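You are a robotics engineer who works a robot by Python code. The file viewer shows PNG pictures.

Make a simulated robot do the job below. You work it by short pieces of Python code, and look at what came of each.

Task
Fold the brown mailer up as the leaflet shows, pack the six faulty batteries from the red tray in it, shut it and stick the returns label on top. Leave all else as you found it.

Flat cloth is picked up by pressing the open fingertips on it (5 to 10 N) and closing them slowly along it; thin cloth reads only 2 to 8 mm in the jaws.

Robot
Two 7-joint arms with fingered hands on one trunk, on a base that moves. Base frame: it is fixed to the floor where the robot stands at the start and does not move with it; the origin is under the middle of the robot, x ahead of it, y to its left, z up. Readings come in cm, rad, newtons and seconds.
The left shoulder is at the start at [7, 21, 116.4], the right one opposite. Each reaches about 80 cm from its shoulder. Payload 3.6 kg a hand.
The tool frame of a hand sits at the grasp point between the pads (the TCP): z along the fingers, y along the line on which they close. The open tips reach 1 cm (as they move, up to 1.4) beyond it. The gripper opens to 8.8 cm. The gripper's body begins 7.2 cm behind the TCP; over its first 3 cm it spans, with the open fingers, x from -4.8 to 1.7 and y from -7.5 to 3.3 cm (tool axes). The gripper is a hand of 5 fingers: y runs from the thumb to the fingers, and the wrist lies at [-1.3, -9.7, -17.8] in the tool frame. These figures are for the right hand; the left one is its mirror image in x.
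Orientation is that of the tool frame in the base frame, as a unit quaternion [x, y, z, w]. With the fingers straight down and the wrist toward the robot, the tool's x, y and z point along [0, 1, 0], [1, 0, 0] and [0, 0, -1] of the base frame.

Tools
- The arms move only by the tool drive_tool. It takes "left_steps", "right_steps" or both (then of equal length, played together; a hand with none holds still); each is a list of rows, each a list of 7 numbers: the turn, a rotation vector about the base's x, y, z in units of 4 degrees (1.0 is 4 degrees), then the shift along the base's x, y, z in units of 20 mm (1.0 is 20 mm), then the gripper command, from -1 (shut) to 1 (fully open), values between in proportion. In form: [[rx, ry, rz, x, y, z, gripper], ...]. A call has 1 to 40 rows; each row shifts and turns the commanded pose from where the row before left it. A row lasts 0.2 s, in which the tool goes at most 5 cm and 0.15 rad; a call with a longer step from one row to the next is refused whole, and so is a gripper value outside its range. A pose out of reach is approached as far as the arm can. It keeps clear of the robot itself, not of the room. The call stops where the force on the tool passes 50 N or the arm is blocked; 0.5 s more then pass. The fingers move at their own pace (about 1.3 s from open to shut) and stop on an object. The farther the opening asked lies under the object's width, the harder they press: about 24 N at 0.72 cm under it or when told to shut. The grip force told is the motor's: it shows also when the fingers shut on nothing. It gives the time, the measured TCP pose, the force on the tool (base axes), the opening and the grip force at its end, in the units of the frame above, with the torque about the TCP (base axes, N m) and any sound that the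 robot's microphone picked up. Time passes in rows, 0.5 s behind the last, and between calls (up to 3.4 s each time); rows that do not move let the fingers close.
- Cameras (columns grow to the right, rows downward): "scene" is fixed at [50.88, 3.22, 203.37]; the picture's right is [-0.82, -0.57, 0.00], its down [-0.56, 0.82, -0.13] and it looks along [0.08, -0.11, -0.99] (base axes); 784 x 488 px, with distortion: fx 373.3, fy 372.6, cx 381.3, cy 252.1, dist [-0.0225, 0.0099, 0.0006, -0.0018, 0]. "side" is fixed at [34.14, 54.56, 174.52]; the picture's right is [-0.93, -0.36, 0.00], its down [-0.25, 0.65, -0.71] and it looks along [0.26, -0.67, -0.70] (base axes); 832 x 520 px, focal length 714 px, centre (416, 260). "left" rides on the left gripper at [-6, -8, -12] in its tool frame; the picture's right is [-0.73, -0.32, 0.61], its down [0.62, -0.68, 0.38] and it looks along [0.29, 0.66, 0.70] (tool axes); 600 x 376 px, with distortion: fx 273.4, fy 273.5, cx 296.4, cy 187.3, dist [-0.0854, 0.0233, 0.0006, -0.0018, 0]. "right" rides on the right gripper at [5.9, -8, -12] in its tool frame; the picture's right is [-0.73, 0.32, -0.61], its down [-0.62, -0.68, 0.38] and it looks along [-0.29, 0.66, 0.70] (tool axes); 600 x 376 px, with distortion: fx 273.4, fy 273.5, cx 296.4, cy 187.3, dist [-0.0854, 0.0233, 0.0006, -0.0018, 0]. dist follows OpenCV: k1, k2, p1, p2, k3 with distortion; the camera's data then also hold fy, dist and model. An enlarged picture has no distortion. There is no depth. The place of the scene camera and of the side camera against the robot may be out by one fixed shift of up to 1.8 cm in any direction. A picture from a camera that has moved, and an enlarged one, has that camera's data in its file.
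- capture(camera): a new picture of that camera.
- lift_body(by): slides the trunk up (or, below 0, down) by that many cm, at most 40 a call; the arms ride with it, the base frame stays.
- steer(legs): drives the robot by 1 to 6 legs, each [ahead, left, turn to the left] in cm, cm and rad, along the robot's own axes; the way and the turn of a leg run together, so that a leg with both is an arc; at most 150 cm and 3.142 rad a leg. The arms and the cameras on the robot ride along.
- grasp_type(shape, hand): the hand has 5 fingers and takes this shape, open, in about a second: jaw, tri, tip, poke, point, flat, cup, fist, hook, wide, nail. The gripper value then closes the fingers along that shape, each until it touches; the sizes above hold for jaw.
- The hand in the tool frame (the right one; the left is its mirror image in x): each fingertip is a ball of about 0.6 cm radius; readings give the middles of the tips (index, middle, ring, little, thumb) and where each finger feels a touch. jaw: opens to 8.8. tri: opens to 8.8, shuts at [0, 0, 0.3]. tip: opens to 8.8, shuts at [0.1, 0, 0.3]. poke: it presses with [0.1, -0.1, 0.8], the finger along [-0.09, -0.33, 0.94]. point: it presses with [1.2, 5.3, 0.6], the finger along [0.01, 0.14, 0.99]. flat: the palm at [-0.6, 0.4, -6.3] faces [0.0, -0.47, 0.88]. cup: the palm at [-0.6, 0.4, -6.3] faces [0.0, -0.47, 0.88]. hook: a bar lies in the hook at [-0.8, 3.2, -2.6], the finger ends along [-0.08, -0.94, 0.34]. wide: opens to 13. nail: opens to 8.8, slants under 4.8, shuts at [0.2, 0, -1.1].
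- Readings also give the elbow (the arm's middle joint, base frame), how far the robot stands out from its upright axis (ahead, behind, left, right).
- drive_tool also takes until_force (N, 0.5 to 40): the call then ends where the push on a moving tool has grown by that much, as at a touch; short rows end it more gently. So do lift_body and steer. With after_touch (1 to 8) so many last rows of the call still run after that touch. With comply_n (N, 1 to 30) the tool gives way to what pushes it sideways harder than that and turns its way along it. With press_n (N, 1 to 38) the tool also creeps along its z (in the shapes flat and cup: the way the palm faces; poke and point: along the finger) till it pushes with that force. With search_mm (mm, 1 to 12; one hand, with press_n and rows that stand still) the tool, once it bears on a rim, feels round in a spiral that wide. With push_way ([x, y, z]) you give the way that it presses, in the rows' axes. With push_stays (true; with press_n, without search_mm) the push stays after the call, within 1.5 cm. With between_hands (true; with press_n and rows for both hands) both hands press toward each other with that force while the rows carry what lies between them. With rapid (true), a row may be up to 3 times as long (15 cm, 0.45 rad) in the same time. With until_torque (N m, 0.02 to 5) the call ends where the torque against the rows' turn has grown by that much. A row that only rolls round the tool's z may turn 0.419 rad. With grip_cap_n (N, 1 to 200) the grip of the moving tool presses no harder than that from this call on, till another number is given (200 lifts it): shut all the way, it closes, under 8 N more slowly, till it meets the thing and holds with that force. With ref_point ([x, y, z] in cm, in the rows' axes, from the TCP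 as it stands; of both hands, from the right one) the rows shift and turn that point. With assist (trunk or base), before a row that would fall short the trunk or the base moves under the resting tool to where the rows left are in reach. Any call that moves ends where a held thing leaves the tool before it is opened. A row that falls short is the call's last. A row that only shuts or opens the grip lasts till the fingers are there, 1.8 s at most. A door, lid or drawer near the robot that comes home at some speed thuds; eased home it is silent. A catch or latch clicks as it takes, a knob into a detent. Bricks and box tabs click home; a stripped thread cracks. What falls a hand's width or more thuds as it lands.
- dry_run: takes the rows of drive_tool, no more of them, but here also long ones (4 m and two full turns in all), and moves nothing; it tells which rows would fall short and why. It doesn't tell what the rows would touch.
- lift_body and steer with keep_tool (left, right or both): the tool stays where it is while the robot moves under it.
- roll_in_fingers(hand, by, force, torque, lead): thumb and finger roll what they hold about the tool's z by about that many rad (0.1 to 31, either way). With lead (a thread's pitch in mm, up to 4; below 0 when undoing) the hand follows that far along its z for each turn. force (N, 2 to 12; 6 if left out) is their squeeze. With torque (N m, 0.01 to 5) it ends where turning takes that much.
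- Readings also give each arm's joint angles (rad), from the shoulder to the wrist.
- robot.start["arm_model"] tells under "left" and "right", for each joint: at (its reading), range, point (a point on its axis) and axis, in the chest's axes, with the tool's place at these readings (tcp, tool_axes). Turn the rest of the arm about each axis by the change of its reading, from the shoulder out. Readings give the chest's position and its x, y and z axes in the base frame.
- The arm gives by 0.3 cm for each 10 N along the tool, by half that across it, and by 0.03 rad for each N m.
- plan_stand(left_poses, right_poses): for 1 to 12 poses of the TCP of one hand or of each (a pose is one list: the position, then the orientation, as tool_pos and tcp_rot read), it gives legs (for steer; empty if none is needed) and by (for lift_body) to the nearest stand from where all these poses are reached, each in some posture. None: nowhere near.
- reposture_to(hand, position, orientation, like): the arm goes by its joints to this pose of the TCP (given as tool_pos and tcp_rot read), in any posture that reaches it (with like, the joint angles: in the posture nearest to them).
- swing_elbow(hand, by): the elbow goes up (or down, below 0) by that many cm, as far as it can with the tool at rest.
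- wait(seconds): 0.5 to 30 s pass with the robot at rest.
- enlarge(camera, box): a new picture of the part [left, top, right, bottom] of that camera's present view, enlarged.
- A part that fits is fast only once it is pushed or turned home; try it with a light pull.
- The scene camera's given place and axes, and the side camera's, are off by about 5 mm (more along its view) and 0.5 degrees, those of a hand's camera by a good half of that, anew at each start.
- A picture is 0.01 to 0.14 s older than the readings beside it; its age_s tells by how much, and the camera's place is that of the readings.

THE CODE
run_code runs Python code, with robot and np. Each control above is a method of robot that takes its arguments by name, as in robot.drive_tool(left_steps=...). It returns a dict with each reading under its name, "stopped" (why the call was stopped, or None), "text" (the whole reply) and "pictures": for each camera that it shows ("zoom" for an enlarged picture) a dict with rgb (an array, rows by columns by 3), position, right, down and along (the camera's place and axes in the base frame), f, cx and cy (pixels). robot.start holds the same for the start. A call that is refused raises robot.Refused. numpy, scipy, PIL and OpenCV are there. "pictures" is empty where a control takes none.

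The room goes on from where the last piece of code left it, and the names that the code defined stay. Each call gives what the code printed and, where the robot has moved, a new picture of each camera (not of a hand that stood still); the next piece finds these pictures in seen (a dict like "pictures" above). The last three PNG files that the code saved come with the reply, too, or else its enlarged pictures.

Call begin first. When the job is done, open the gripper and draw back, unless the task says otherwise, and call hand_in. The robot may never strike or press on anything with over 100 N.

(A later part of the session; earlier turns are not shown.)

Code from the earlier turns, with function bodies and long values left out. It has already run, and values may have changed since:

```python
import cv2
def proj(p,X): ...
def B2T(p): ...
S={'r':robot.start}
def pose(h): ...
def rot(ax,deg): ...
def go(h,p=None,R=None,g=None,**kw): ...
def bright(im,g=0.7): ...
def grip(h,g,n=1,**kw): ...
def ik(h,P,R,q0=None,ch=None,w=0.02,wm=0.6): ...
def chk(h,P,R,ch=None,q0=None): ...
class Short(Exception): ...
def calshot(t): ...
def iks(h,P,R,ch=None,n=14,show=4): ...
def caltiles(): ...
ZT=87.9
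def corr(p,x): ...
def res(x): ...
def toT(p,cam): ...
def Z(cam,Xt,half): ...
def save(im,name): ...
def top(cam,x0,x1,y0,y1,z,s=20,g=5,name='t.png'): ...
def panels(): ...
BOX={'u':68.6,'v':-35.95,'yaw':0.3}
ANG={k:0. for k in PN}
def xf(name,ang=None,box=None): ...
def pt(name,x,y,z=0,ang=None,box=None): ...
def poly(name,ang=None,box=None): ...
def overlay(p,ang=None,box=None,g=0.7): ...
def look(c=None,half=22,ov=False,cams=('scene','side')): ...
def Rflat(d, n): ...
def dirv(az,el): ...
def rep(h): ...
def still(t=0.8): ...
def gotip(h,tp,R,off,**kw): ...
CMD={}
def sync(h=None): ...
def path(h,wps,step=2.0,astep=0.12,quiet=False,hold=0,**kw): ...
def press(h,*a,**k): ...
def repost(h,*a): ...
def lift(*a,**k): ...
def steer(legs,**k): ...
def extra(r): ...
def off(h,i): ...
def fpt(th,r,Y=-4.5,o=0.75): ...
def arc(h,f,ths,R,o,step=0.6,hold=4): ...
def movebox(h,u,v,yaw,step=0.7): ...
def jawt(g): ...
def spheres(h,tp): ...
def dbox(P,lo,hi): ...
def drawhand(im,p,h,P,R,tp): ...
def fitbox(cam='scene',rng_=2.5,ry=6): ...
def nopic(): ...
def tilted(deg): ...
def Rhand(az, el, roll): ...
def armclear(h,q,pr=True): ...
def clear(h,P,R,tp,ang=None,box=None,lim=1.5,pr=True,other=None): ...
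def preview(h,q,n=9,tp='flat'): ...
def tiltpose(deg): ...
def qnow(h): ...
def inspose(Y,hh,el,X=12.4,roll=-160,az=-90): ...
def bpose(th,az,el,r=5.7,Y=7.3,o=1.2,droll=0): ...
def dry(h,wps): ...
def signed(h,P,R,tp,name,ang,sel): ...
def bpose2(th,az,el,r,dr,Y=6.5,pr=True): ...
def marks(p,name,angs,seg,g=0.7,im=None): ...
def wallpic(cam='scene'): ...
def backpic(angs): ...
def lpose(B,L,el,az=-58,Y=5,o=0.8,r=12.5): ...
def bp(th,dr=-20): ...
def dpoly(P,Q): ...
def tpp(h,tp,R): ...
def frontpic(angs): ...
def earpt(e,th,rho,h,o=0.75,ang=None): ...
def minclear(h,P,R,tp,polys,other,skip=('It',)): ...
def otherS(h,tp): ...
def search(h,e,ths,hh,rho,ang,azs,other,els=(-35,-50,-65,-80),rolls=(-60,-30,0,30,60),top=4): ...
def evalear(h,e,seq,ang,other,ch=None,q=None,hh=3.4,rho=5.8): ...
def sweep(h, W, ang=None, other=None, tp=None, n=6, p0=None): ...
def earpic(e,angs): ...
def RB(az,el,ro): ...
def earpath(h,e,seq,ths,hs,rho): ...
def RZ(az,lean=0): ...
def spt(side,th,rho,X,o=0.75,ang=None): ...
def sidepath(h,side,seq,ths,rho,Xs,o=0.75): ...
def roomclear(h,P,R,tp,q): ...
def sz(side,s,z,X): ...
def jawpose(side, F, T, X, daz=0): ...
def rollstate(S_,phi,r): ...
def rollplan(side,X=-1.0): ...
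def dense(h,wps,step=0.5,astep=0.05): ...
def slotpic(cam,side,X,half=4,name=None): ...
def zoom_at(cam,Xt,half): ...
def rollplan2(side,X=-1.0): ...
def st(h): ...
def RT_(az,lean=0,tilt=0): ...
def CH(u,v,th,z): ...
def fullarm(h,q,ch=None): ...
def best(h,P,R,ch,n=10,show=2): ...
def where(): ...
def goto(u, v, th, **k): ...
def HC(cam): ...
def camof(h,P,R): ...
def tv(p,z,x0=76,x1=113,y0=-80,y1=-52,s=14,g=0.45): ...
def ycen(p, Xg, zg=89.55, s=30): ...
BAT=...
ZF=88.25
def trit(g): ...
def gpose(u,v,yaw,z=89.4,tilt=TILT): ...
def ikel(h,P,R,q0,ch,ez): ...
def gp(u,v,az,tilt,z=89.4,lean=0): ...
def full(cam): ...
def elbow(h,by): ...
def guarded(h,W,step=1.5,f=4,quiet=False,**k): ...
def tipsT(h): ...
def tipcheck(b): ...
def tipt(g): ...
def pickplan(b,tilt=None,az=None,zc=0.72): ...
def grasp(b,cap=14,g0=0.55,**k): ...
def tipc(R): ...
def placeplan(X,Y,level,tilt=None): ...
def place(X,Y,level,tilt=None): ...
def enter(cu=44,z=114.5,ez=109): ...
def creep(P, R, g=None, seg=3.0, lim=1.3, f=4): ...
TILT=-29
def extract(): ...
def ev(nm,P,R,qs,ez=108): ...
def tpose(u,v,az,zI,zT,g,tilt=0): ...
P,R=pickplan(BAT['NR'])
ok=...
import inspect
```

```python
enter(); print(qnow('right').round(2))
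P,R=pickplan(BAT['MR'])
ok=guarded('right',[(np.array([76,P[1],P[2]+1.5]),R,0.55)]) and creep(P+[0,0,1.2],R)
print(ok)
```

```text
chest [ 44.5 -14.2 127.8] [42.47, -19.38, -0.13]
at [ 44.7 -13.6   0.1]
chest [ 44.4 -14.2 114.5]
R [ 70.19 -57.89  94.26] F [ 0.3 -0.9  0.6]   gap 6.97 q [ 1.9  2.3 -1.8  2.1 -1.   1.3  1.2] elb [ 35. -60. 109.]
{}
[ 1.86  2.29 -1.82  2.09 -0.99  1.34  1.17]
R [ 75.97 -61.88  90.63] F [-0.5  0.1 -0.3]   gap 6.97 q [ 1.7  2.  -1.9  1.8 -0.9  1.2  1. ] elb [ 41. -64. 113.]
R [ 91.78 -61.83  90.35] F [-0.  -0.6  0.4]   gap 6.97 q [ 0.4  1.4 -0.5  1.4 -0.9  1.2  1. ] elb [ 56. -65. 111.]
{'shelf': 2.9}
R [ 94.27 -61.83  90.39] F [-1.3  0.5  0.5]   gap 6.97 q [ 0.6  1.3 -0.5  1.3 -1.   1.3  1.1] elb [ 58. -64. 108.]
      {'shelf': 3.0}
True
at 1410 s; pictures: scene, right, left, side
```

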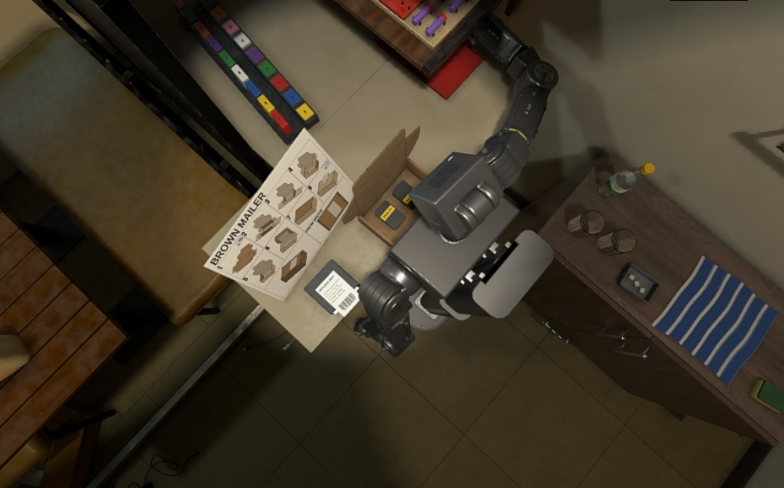

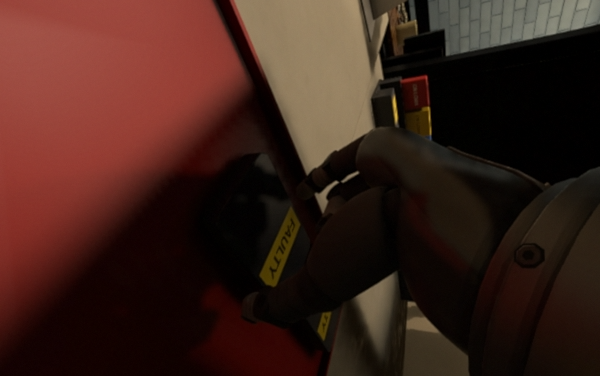

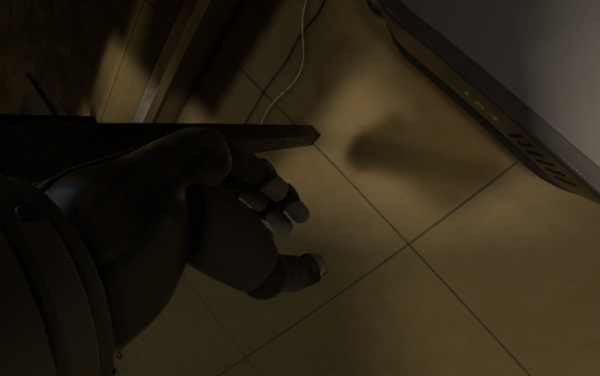

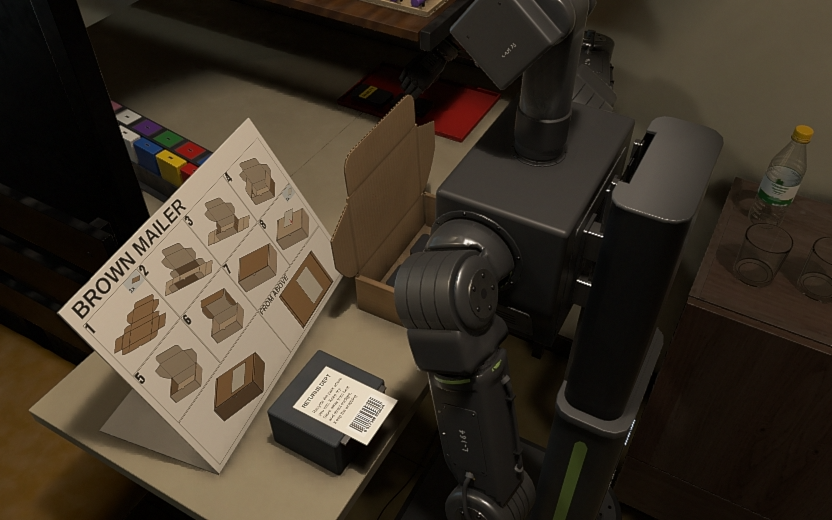

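```python
def batov(names,cam='right'):
    p=HC(cam); im=bright(p['rgb'],0.5).copy()
    for n in names:
        u,v,yw=BAT[n]
        c=np.array([[4.3,2.75],[4.3,-2.75],[-4.3,-2.75],[-4.3,2.75]])
        X=np.c_[c,np.full(4,1.35)]@rot([0,0,1],yw).T+[u,v,ZF]
        q=proj(p,X); cv2.polylines(im,[np.round(q*8).astype(np.int32)],True,(0,255,255),1,cv2.LINE_AA,3)
    return im
im=batov(['MR','FL']); 
from PIL import Image
Image.fromarray(im).save('a.png')
```

```text
at 1410 s; pictures: a.png
```

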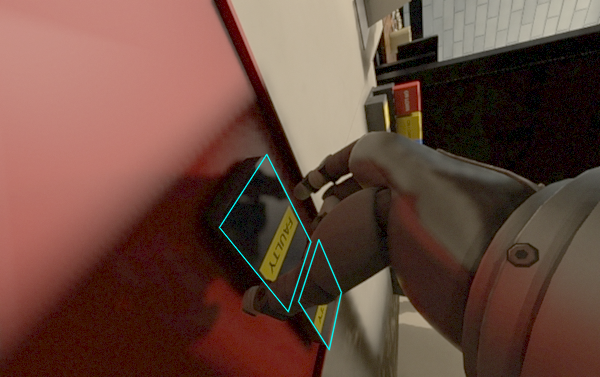

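```python
ok=grasp(BAT['MR']); print(ok)
if ok:
    sync('right'); P1,R1=CMD['right']
    r=path('right',[(P1+[0,0,1.3],R1,None)],step=0.3,until_force=6)
    print(S['r']['right_finger_gap'])
```

```text
R [ 94.32 -61.83  89.77] F [ 0.  -0.3  0. ]   gap 6.97 q [ 0.5  1.3 -0.5  1.3 -1.   1.3  1.1] elb [ 59. -64. 108.]
      {'shelf': 3.5}
STOPPED: stopped in row 4 (right hand): the force on the tool changed by as much as was asked; the commanded pose now l
R [ 94.22 -61.83  89.28] F [-0.2  0.2 -0.4]   touch T gap 6.96 q [ 0.5  1.3 -0.5  1.3 -1.   1.2  1.1] elb [ 58. -64. 108.]
      {'shelf': 3.9}
tips [[0.17, 4.1, 0.71], [0.13, -4.03, 0.74]]
R [ 94.2  -61.84  89.31] F [-0.4 -1.1  0.2]  mean [ 0.05 -0.34  1.14]  touch IT gap 4.97 q [ 0.5  1.3 -0.5  1.3 -1.   1.2  1.1] elb [ 58. -64. 108.]
tips [[-0.03, 2.98, 0.9], [0.1, -3.34, 0.78]] 14.2
True
R [ 94.26 -61.85  90.59] F [-0.4  0.4 -1.3]   touch IT gap 4.96 q [ 0.6  1.3 -0.5  1.3 -1.   1.3  1.1] elb [ 58. -64. 108.]
4.96
at 1417 s; pictures: scene, right, side
```

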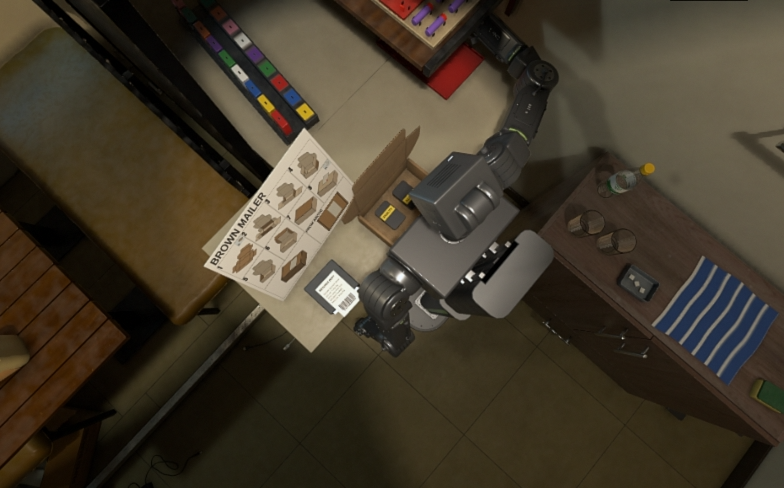

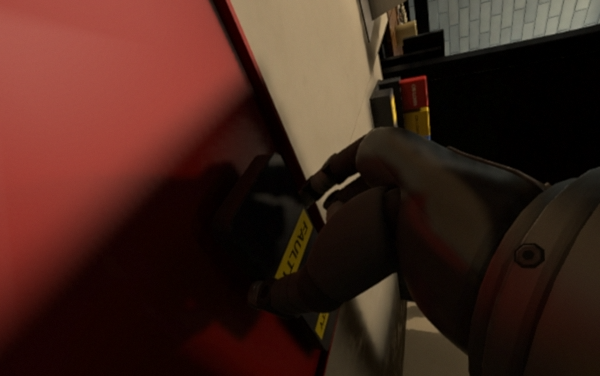

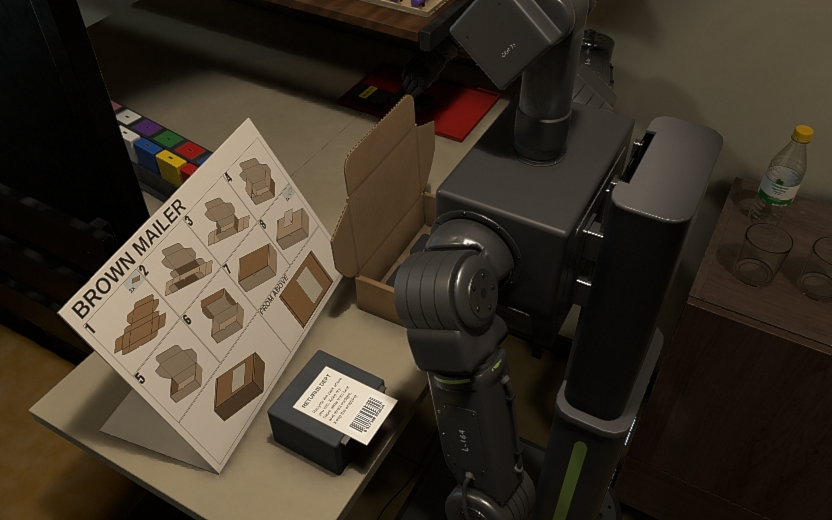

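```python
print(extract())
```

```text
R [ 86.11 -61.74  90.93] F [-0.3  0.1 -1. ]   touch IT gap 4.96 q [ 0.3  1.8 -0.7  1.6 -0.5  1.   0.8] elb [ 53. -66. 119.]
      {'shelf': 3.0}
R [ 73.09 -61.93  90.92] F [-0.7  0.4 -0.8]   touch IT gap 4.88 q [ 0.5  2.1 -1.3  1.9 -0.1  0.9  0.3] elb [ 46. -63. 127.]
R [ 70.   -57.01  92.41] F [ 0.2  0.3 -0.9]   touch IT gap 4.88 q [ 0.5  2.3 -1.4  2.1 -0.1  0.8  0.3] elb [ 43. -61. 130.]
chest [ 44.4 -14.2 127.9]
chest [ 27.9 -14.2 128. ] [25.67, -17.63, -0.127]
at [ 27.8 -14.1   0.3]
R [ 70.34 -56.95  92.27] F [-0.7 -0.4 -0.6]   touch IT gap 4.89 q [ 0.6  1.5 -1.2  1.6 -0.6  0.7  0.7] elb [ 38. -65. 125.]
True
at 1437 s; pictures: scene, right, left, side
```

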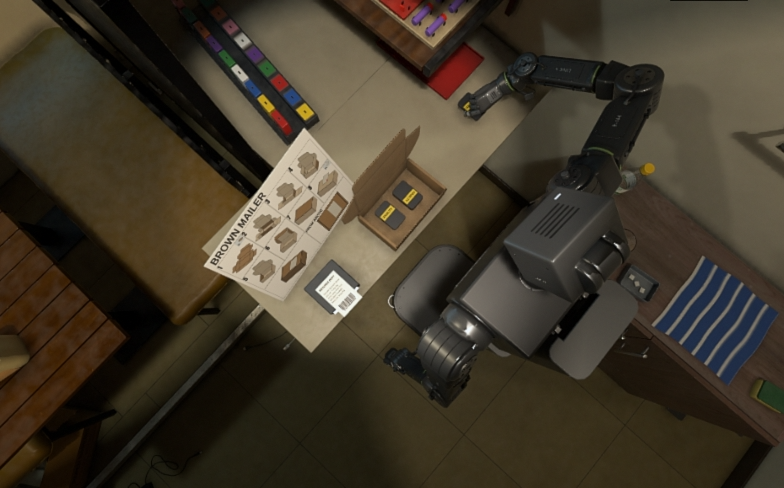

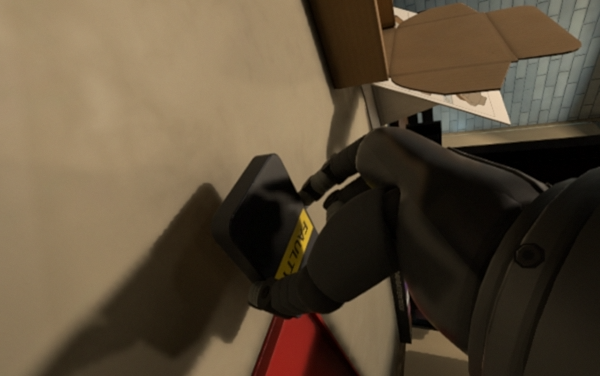

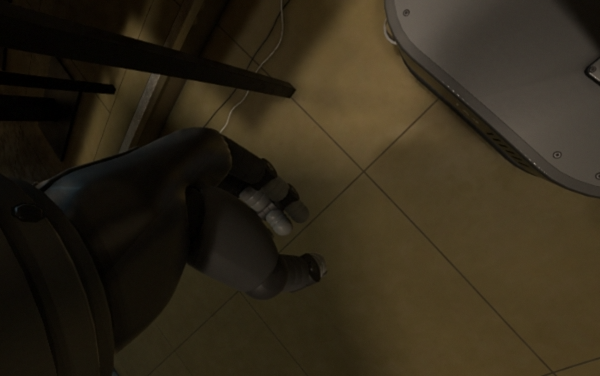

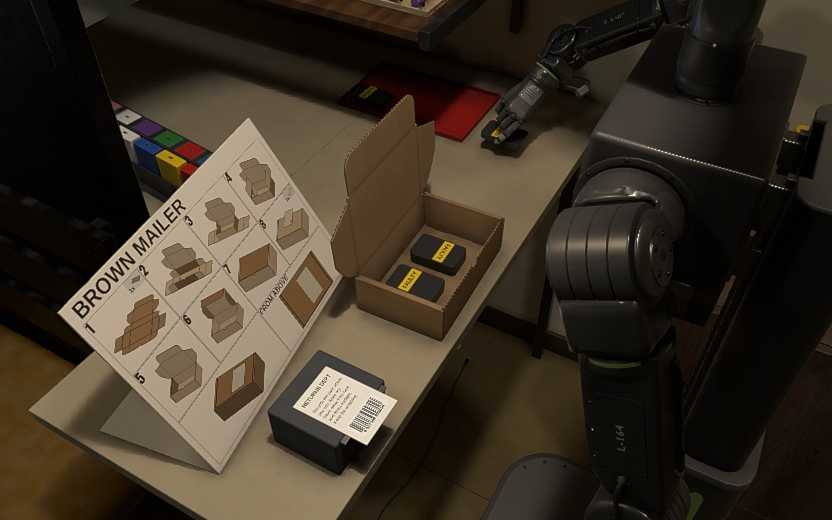

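```python
sync('right'); P1,R1=CMD['right']
R=RT_(90,0.8,TILT); c=tipc(R); P=np.array([70,-57,ZT+0.65-c[2]])
guarded('right',[(P+[0,0,1.2],R,None)],step=1,f=3)
guarded('right',[(P+[0,0,-0.3],R,None)],step=0.2,f=2)
CMD.pop('right',None); print((tipsT('right')[[0,4]]-[0,0,ZT]).round(2), S['r']['right_finger_gap'])
BAT['X']=tuple(tipsT('right')[[0,4],:2].mean(0))+(0,)
ZF0=ZF; ZF=ZT
im=batov(['X']); ZF=ZF0; save(im,'a.png')
```

```text
R [ 69.9  -57.09  90.09] F [-0.   0.3 -1.4]   touch IT gap 4.89 q [ 0.5  1.5 -1.2  1.5 -0.5  0.7  0.7] elb [ 39. -65. 124.]
STOPPED: stopped in row 8 (right hand): the force on the tool changed by as much as was asked; the commanded pose now l
R [ 69.75 -56.83  89.08] F [-0.5 -0.5 -1.1]   touch IT gap 4.89 q [ 0.5  1.4 -1.2  1.5 -0.5  0.7  0.6] elb [ 39. -65. 123.]
[[ 69.88 -53.91   1.03]
 [ 69.94 -60.16   0.97]] 4.89
at 1441 s; pictures: scene, right, side, a.png
```

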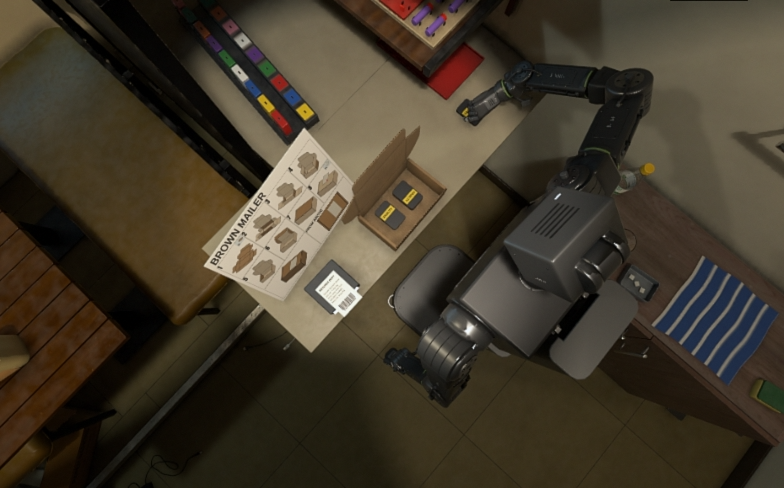

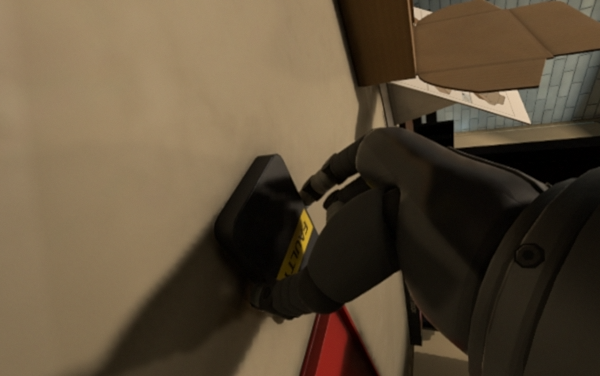

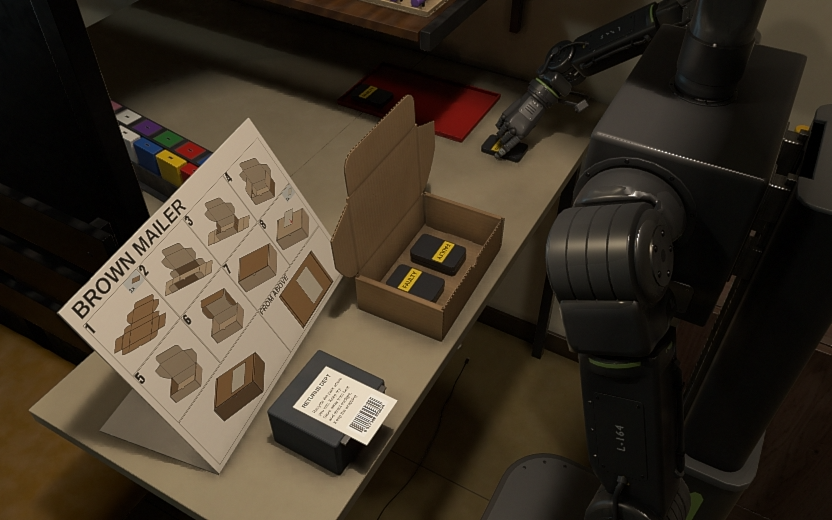

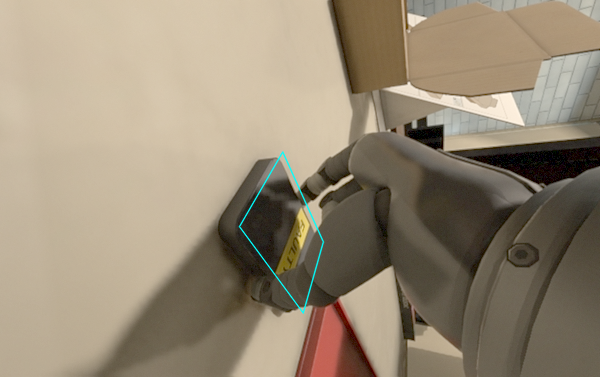

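```python
grip('right',0.3,n=3); grip('right',0.5,n=3); sync('right')
ZF=ZT; ok=grasp((69.9,-57.05,0),g0=0.5); ZF=ZF0; print(ok)
if ok:
    sync('right'); P1,R1=CMD['right']
    r=path('right',[(P1+[0,0,1.5],R1,None)],step=0.3,until_force=6)
    print(S['r']['right_finger_gap'])
```

```text
R [ 69.91 -57.03  89.43] F [0.2 0.2 0.3]   gap 6.53 q [ 0.5  1.5 -1.2  1.5 -0.5  0.7  0.7] elb [ 39. -65. 123.]
STOPPED: stopped in row 4 (right hand): the force on the tool changed by as much as was asked; the commanded pose now l
R [ 69.9  -57.15  88.81] F [ 0.2 -0.1 -0.4]   gap 6.52 q [ 0.5  1.4 -1.2  1.5 -0.5  0.7  0.6] elb [ 39. -65. 123.]
tips [[0.16, 3.74, 0.69], [0.07, -4.03, 0.63]]
R [ 69.86 -57.08  88.86] F [-1.  -0.1  0.2]  mean [-0.03  0.29  0.92]  touch IT gap 4.92 q [ 0.5  1.4 -1.2  1.5 -0.5  0.7  0.6] elb [ 39. -65. 123.]
tips [[0.06, 2.89, 0.67], [0.26, -3.43, 0.66]] 13.8
True
R [ 69.88 -57.21  90.36] F [ 0.6 -0.5 -1. ]   touch IT gap 4.95 q [ 0.5  1.5 -1.2  1.5 -0.6  0.7  0.7] elb [ 39. -65. 124.]
4.95
at 1452 s; pictures: scene, right, side
```

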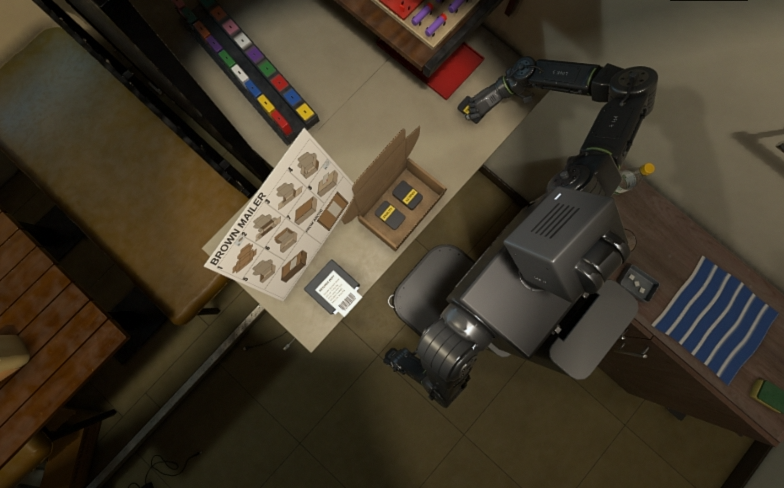

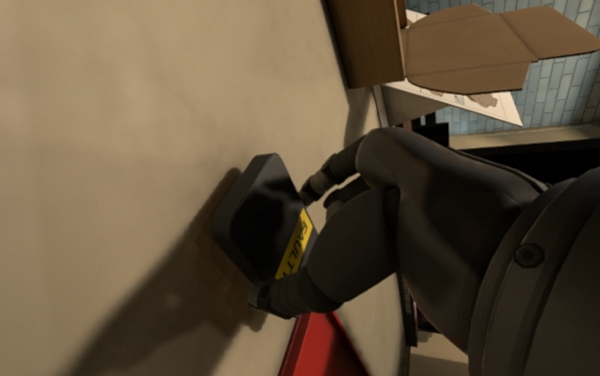

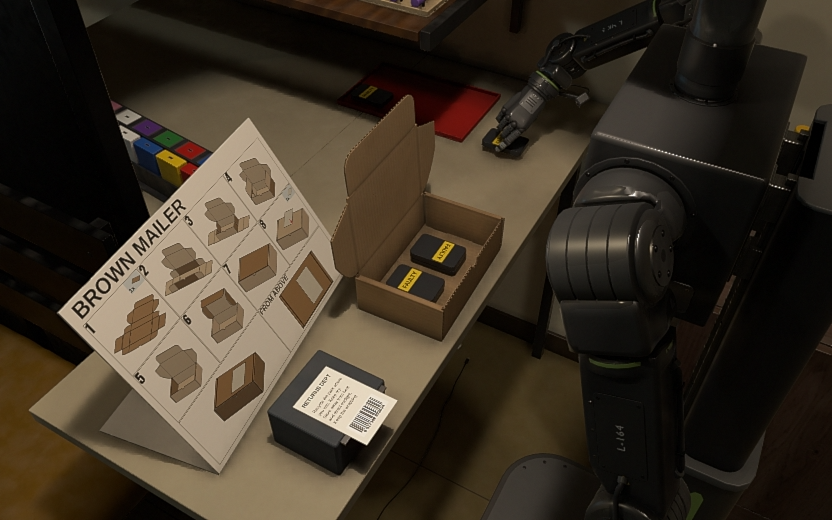

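```python
go('right',np.array([70,-57,92.5]),RT_(90,0.8,TILT),step=1.2)
print(place(1.2,4.2,2)); rep('right')
```

```text
R [ 70.02 -57.05  92.58] F [ 0.2  0.  -2.4]   touch IT gap 4.95 q [ 0.6  1.5 -1.1  1.6 -0.6  0.7  0.7] elb [ 38. -66. 125.]
R [ 66.78 -13.28  98.58] F [-0.5 -0.6 -1.4]   touch IT gap 4.96 q [ 0.6  0.6 -1.1  2.3 -2.5  1.1  2.8] elb [ 51. -50. 107.]
R [ 66.63 -13.18  92.55] F [ 0.4  0.1 -1.3]   touch IT gap 4.98 q [ 0.4  0.6 -1.1  2.2 -2.6  1.   2.6] elb [ 48. -50. 104.]
STOPPED: stopped in row 6 (right hand): the force on the tool changed by as much as was asked; the commanded pose now l
R [ 66.5  -13.31  91.76] F [-0.7  0.5 -0.5]   touch IT gap 4.98 q [ 0.4  0.6 -1.1  2.1 -2.6  1.   2.6] elb [ 48. -50. 104.]
tip height over floor 3.32
R [ 66.43 -13.32  93.62] F [-0.6 -0.3  0.1]   gap 6.67 q [ 0.4  0.6 -1.1  2.2 -2.6  1.   2.6] elb [ 48. -50. 104.]
R [ 69.79 -57.92  93.94] F [ 0.3 -0.5  0.5]   gap 6.84 q [ 0.3  1.6 -0.9  1.6 -0.6  0.8  0.7] elb [ 38. -66. 126.]
True
R [ 69.79 -57.92  93.94] F [ 0.3 -0.5  0.5]   gap 6.84 q [ 0.3  1.6 -0.9  1.6 -0.6  0.8  0.7] elb [ 38. -66. 126.]
at 1477 s; pictures: scene, right, side
```

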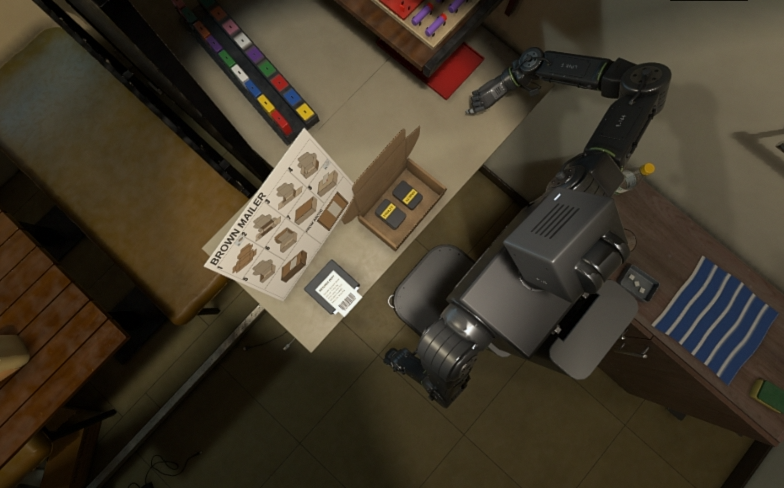

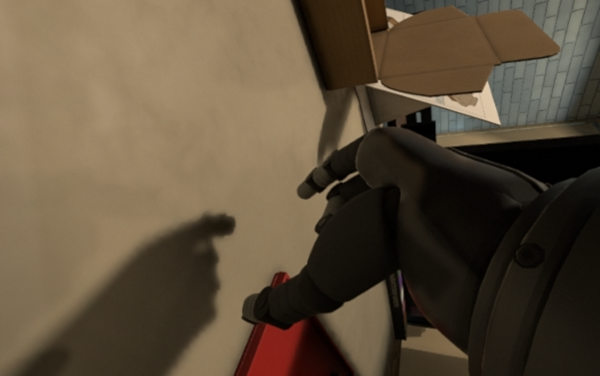

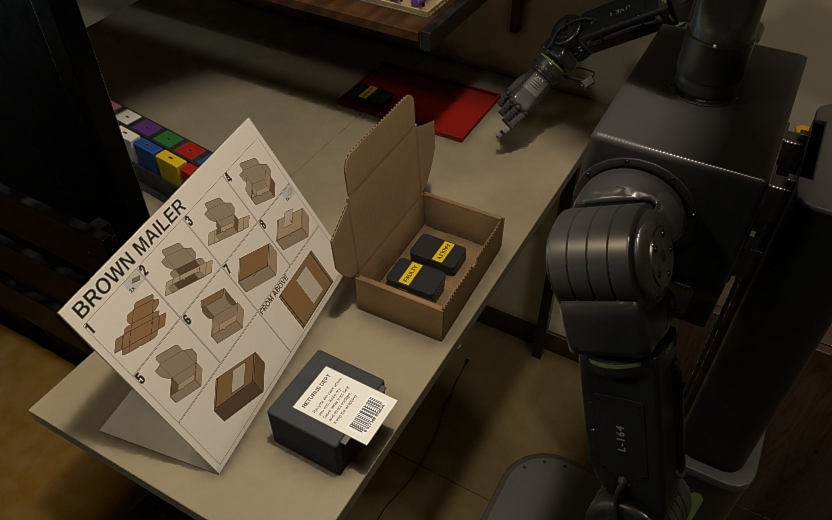

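```python
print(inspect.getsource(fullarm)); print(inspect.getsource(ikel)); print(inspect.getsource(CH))
q0=np.array([0.6,1.3,-0.5,1.3,-1,1.3,1.1])
for cu,cz in [(44.4,114.5),(45.5,114.5),(45,113)]:
  for tilt in [-29,-34,-38,-42]:
    P,R=pickplan(BAT['FL'],tilt=tilt)
    for ez in [105,108]:
        q,e,m=ikel('right',P+[0,0,1.2],R,q0,CH(cu,-14.2,0,cz),ez)
        print(cu,cz,tilt,ez,q.round(2),round(e,2),round(m,2),fullarm('right',q,CH(cu,-14.2,0,cz)))
```

```text
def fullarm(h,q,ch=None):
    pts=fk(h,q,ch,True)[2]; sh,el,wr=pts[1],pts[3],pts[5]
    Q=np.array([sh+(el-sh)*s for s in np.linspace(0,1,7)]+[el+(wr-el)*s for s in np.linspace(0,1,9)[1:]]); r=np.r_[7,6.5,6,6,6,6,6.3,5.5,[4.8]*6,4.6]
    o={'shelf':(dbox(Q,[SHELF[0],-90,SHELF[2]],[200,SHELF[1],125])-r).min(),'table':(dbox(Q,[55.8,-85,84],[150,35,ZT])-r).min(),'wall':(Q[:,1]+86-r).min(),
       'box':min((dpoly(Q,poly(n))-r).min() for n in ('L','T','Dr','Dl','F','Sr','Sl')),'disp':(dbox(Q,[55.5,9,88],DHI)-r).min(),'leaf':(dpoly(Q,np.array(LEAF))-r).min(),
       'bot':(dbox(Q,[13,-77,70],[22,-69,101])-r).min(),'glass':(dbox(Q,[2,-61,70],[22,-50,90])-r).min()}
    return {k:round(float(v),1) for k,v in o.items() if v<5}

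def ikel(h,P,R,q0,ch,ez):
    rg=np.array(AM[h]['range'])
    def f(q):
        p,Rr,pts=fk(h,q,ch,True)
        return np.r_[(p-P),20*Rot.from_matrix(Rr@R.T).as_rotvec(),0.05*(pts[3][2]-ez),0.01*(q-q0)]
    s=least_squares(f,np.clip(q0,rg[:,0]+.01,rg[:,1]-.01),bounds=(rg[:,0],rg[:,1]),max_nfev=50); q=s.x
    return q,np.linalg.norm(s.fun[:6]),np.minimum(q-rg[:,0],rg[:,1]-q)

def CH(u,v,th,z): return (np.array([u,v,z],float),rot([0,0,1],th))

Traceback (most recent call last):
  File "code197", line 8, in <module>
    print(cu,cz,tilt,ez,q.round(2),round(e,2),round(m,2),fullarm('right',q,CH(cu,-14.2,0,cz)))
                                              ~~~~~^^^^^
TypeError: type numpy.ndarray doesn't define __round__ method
at 1477 s; pictures: none, as the robot has not moved
```

```python
for cu,cz in [(44.4,114.5),(45,113)]:
  for tilt in [-29,-34,-38,-42]:
    P,R=pickplan(BAT['FL'],tilt=tilt)
    for ez in [104,107]:
        q,e,m=ikel('right',P+[0,0,1.2],R,q0,CH(cu,-14.2,0,cz),ez)
        print(cu,cz,tilt,ez,q.round(2),round(e,2),m.min().round(2),m.argmin(),fullarm('right',q,CH(cu,-14.2,0,cz)))
for tilt in [-29,-34,-38,-42]:
    P,R=pickplan(BAT['FL'],tilt=tilt)
    print(tilt,((tipt(0.55)@R.T+P)-[104.05,-60.85,ZF]).round(1).tolist(), (R@np.array([5.9,-8,-12])+P).round(1))
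```

```text
44.4 114.5 -29 104 [ 1.02  0.93 -0.68  0.77 -1.32  1.41  1.07] 0.01 0.0 5 {'shelf': 3.5}
44.4 114.5 -29 107 [ 1.07  0.96 -0.81  0.77 -1.22  1.37  1.06] 0.0 0.04 5 {'shelf': 3.1}
44.4 114.5 -34 104 [ 0.87  0.93 -0.44  0.88 -1.41  1.39  1.06] 0.0 0.02 5 {'shelf': 4.4}
44.4 114.5 -34 107 [ 1.02  1.04 -0.87  0.88 -1.09  1.25  1.01] 0.0 0.16 5 {'shelf': 3.5}
44.4 114.5 -38 104 [ 0.82  0.98 -0.49  0.95 -1.3   1.29  1.02] 0.0 0.12 5 {'shelf': 5.0}
44.4 114.5 -38 107 [ 0.98  1.08 -0.9   0.95 -1.01  1.17  0.96] 0.0 0.25 5 {'shelf': 3.9}
44.4 114.5 -42 104 [ 0.77  1.03 -0.52  1.01 -1.21  1.2   0.96] 0.0 0.21 5 {}
44.4 114.5 -42 107 [ 0.94  1.12 -0.91  1.01 -0.94  1.08  0.89] 0.0 0.33 5 {'shelf': 4.3}
45 113 -29 104 [ 1.02  0.98 -0.69  0.84 -1.29  1.41  1.12] 0.01 0.0 5 {'shelf': 3.6}
45 113 -29 107 [ 1.13  1.03 -0.98  0.84 -1.1   1.33  1.08] 0.0 0.08 5 {'shelf': 3.1}
45 113 -34 104 [ 0.9   1.01 -0.58  0.94 -1.28  1.34  1.09] 0.0 0.07 5 {'shelf': 4.4}
45 113 -34 107 [ 1.09  1.1  -1.01  0.94 -1.    1.22  1.03] 0.0 0.19 5 {'shelf': 3.5}
45 113 -38 104 [ 0.85  1.06 -0.61  1.01 -1.2   1.25  1.04] 0.0 0.16 5 {'shelf': 5.0}
45 113 -38 107 [ 1.06  1.14 -1.02  1.01 -0.94  1.14  0.97] 0.0 0.28 5 {'shelf': 3.9}
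45 113 -42 104 [ 0.8   1.1  -0.62  1.06 -1.12  1.16  0.99] 0.0 0.25 5 {}
45 113 -42 107 [ 1.02  1.18 -1.03  1.06 -0.87  1.06  0.91] 0.0 0.36 5 {'shelf': 4.3}
-29 [[0.2, 4.0, 0.7], [-1.3, -0.3, 4.7], [-0.5, -0.6, 6.0], [0.0, -0.7, 7.0], [-0.2, -4.0, 0.7]] [ 92.7 -68.5  96.7]
-34 [[0.2, 4.0, 0.7], [-1.7, -0.3, 4.6], [-1.0, -0.6, 5.9], [-0.5, -0.7, 6.9], [-0.2, -4.0, 0.7]] [ 92.  -68.5  95.7]
-38 [[0.2, 4.0, 0.7], [-1.9, -0.3, 4.5], [-1.4, -0.6, 5.8], [-1.0, -0.7, 6.9], [-0.2, -4.0, 0.7]] [ 91.6 -68.5  94.9]
-42 [[0.2, 4.0, 0.7], [-2.2, -0.3, 4.3], [-1.7, -0.6, 5.7], [-1.4, -0.7, 6.8], [-0.2, -4.0, 0.7]] [ 91.2 -68.4  94. ]
at 1477 s; pictures: none, as the robot has not moved
```

```python
TILT=-36
enter(); print(qnow('right').round(2))
P,R=pickplan(BAT['FL'])
ok=guarded('right',[(np.array([76,P[1],P[2]+1.5]),R,0.55)]) and creep(np.array([96,P[1],P[2]+1.3]),R)
print(ok)
if ok:
    e=B2T(S['r']['right_elbow'])[2]
    if e>106: elbow('right',105.5-e)
    ok=creep(P+[0,0,1.3],R); print(ok)
    save(batov(['FL']),'a.png')
```

```text
chest [ 43.8 -14.1 127.9] [41.75, -19.52, -0.121]
at [ 44.  -13.9   0.6]
chest [ 44.  -14.  114.8]
R [ 69.75 -57.76  93.97] F [0.2 0.2 0.1]   gap 6.84 q [ 1.8  2.3 -1.8  2.1 -1.   1.3  1.2] elb [ 34. -61. 109.]
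{}
[ 1.85  2.29 -1.82  2.11 -0.99  1.32  1.16]
R [ 75.94 -60.91  90.51] F [ 0.6 -0.3 -0.3]   gap 6.84 q [ 1.8  2.1 -2.   1.9 -0.9  1.1  0.9] elb [ 38. -63. 110.]
R [ 96.08 -61.02  90.29] F [0.1 0.1 0.3]   gap 6.84 q [ 1.8  1.4 -2.1  1.3 -0.5  0.9  0.8] elb [ 59. -65. 115.]
      {'shelf': 2.1}
True
R [ 96.06 -61.06  90.25] F [0.8 0.2 0.1]   gap 6.84 q [ 0.4  1.2 -0.3  1.3 -1.1  1.2  1.1] elb [ 58. -64. 106.]
{'shelf': 4.2}
R [104.05 -60.96  90.39] F [0.4 0.2 0.3]   gap 6.84 q [ 0.9  1.  -0.6  0.9 -1.2  1.3  1. ] elb [ 67. -60. 105.]
      {'shelf': 4.4}
True
at 1510 s; pictures: scene, right, left, side, a.png
```

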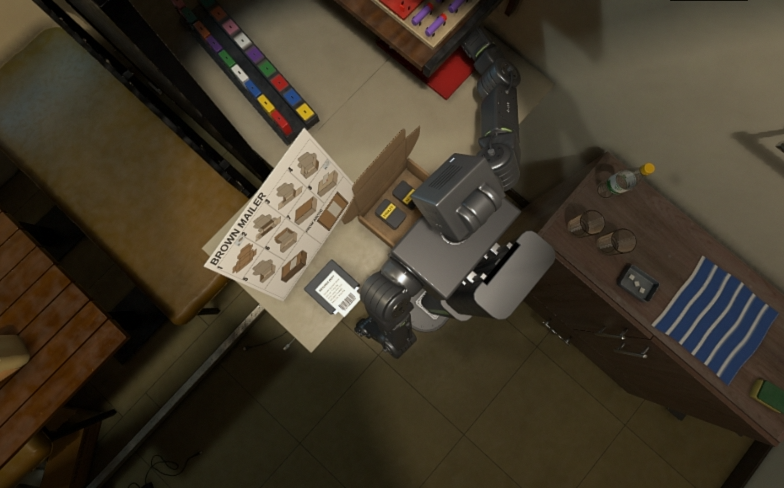

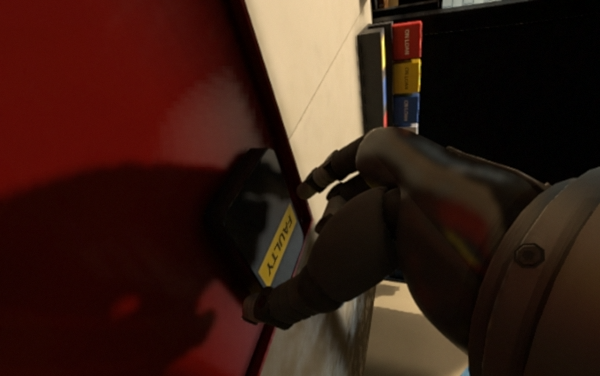

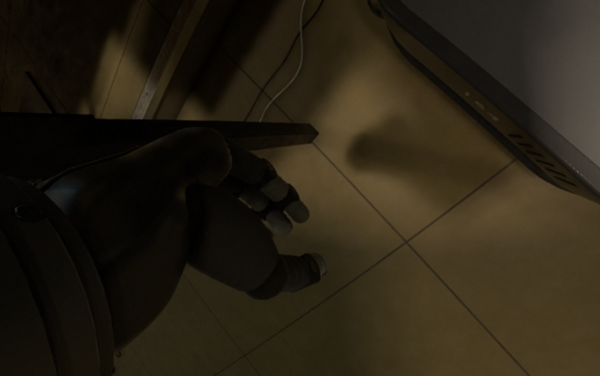

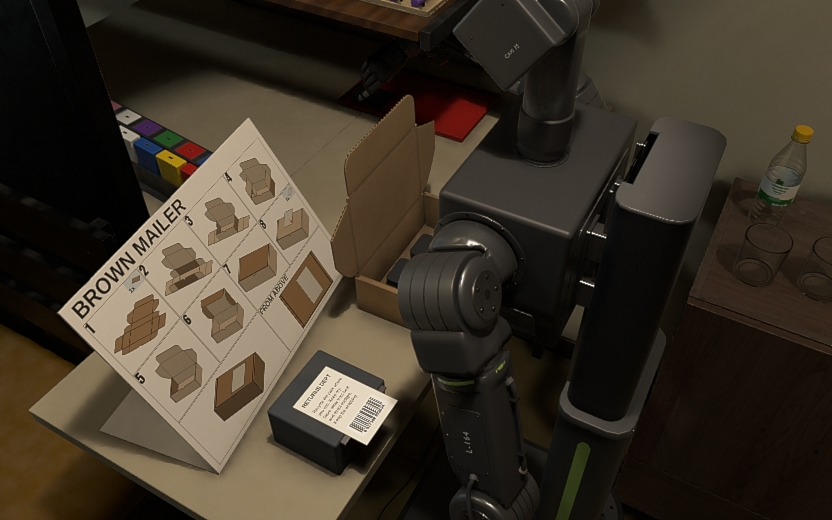

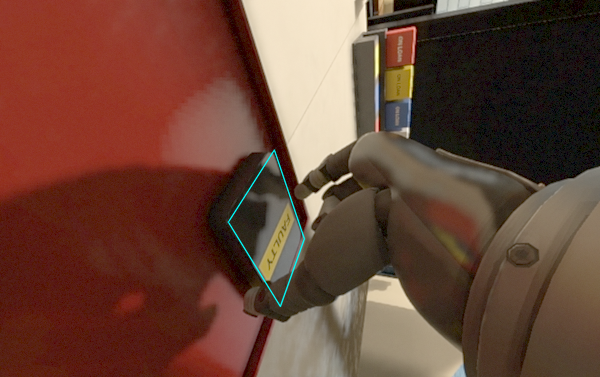

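```python
ok=grasp(BAT['FL']); print(ok)
if ok:
    sync('right'); P1,R1=CMD['right']
    r=path('right',[(P1+[0,0,1.3],R1,None)],step=0.3,until_force=6)
    print(S['r']['right_finger_gap'])
```

```text
R [104.09 -60.8   89.77] F [ 0.1 -0.6  0.2]   gap 6.84 q [ 0.9  1.  -0.6  0.9 -1.2  1.3  1. ] elb [ 67. -60. 105.]
      {'shelf': 4.9}
STOPPED: stopped in row 4 (right hand): the force on the tool changed by as much as was asked; the commanded pose now l
R [103.88 -60.88  89.21] F [ 0.6 -0.8  1.1]   touch T gap 6.81 q [ 0.9  1.  -0.6  0.9 -1.2  1.3  1. ] elb [ 67. -60. 105.]
tips [[0.06, 3.99, 0.74], [0.12, -4.02, 0.82]]
R [103.99 -60.82  89.33] F [1.3 0.4 3.3]  mean [0.4  0.02 2.59]  touch IT gap 5.16 q [ 0.9  1.  -0.6  0.9 -1.2  1.3  1. ] elb [ 67. -60. 105.]
tips [[0.17, 3.2, 0.81], [0.24, -3.13, 0.92]] 13.8
True
R [104.06 -60.91  90.49] F [-0.3 -0.  -1.1]   touch IT gap 5.13 q [ 0.9  1.  -0.6  0.9 -1.2  1.3  1. ] elb [ 67. -60. 105.]
5.13
at 1518 s; pictures: scene, right, side
```

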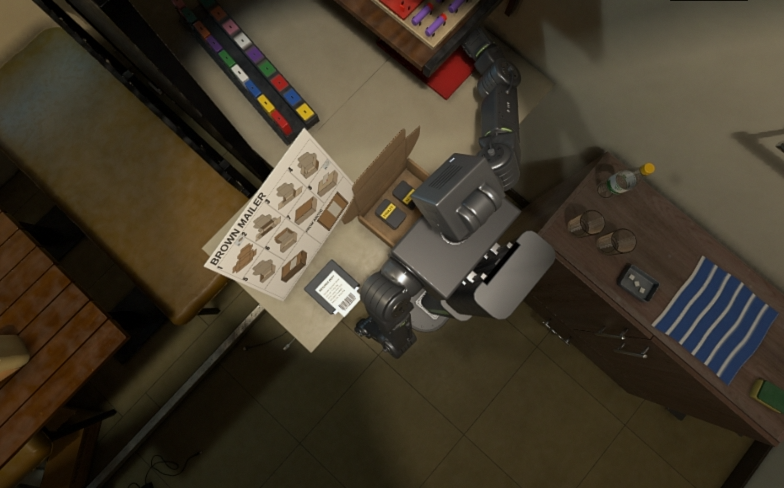

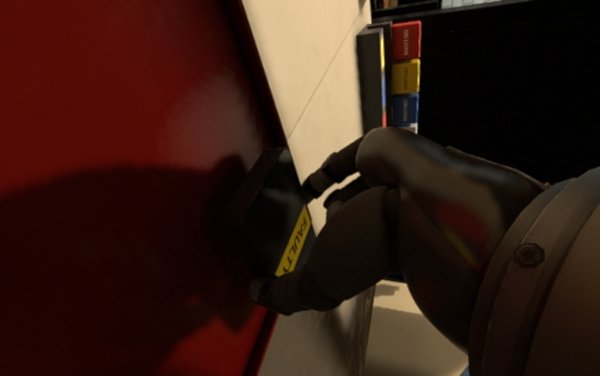

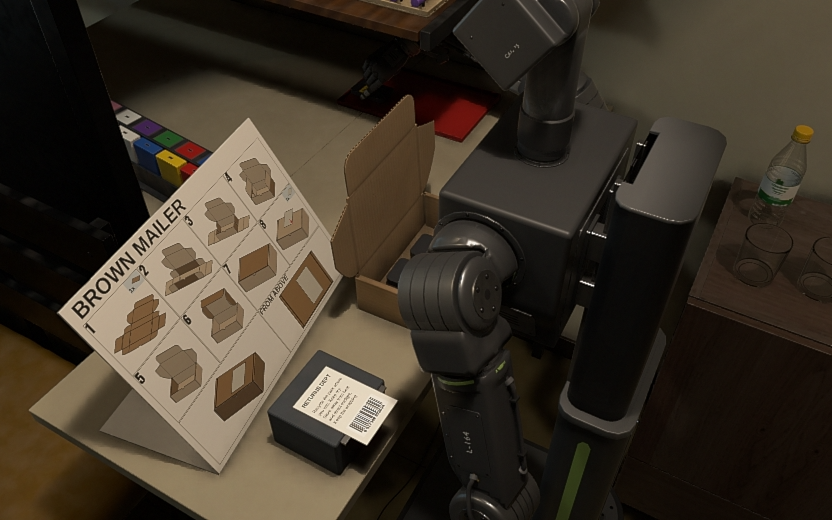

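```python
print(extract())
W,P,R=placeplan(1.2,-4.2,2)
try:
    print(dry('right',W))
except Exception as e: print(e)
print(clear('right',P,R,tipt(0.5),ANG))
```

```text
R [ 86.12 -60.83  90.71] F [0.6 0.1 0.1]   touch IT gap 4.95 q [ 0.3  1.8 -0.8  1.7 -0.3  0.8  0.6] elb [ 51. -65. 120.]
      {'shelf': 5.0}
R [ 72.99 -61.01  90.88] F [-0.5  0.5 -1.5]   touch IT gap 4.91 q [ 0.5  2.1 -1.4  2.   0.   0.8  0.1] elb [ 44. -62. 127.]
R [ 69.98 -57.    92.63] F [ 0.9  0.1 -0.5]   touch IT gap 4.9 q [ 0.6  2.3 -1.4  2.1  0.   0.8  0.1] elb [ 42. -61. 129.]
chest [ 44.  -14.2 128. ]
chest [ 27.8 -14.2 128. ] [25.6, -17.34, -0.124]
at [ 27.7 -13.8   0.5]
R [ 69.85 -57.17  92.47] F [ 0.   0.  -1.2]   touch IT gap 4.91 q [ 0.6  1.6 -1.3  1.6 -0.3  0.6  0.4] elb [ 37. -66. 126.]
True
every row is in reach
right fingertips at the last pose, as now bent (base frame): [[63.9, -27.3, 92.0], [61.0, -30.3, 96.8], [61.8, -30.5, 98.0], [62.4, -30.7, 98.9], [63.2, -33.4, 92.2]]
None
    
{'table': (2.9, 'Tt'), 'leaf': (12.9, 'It'), 'shelf': (21.2, 'wrist'), 'disp': (25.4, 'I'), 'wall': (49.6, 'wrist'), 'base': (2.6, 'Tt'), 'F': (2.7, 'cam'), 'B': (5.4, 'L'), 'L': (5.3, 'L'), 'T': (11.9, 'palm'), 'Fel': (10.4, 'I'), 'Bel': (10.4, 'I'), 'Dl': (12.6, 'It'), 'Sl': (10.8, 'I'), 'Pl': (10.1, 'I'), 'Il': (10.0, 'I'), 'Fer': (2.3, 'T'), 'Ber': (2.6, 'T'), 'Dr': (7.2, 'Tt'), 'Sr': (2.6, 'cam'), 'Pr': (1.9, 'T'), 'Ir': (1.9, 'T')}
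at 1544 s; pictures: scene, right, left, side
```

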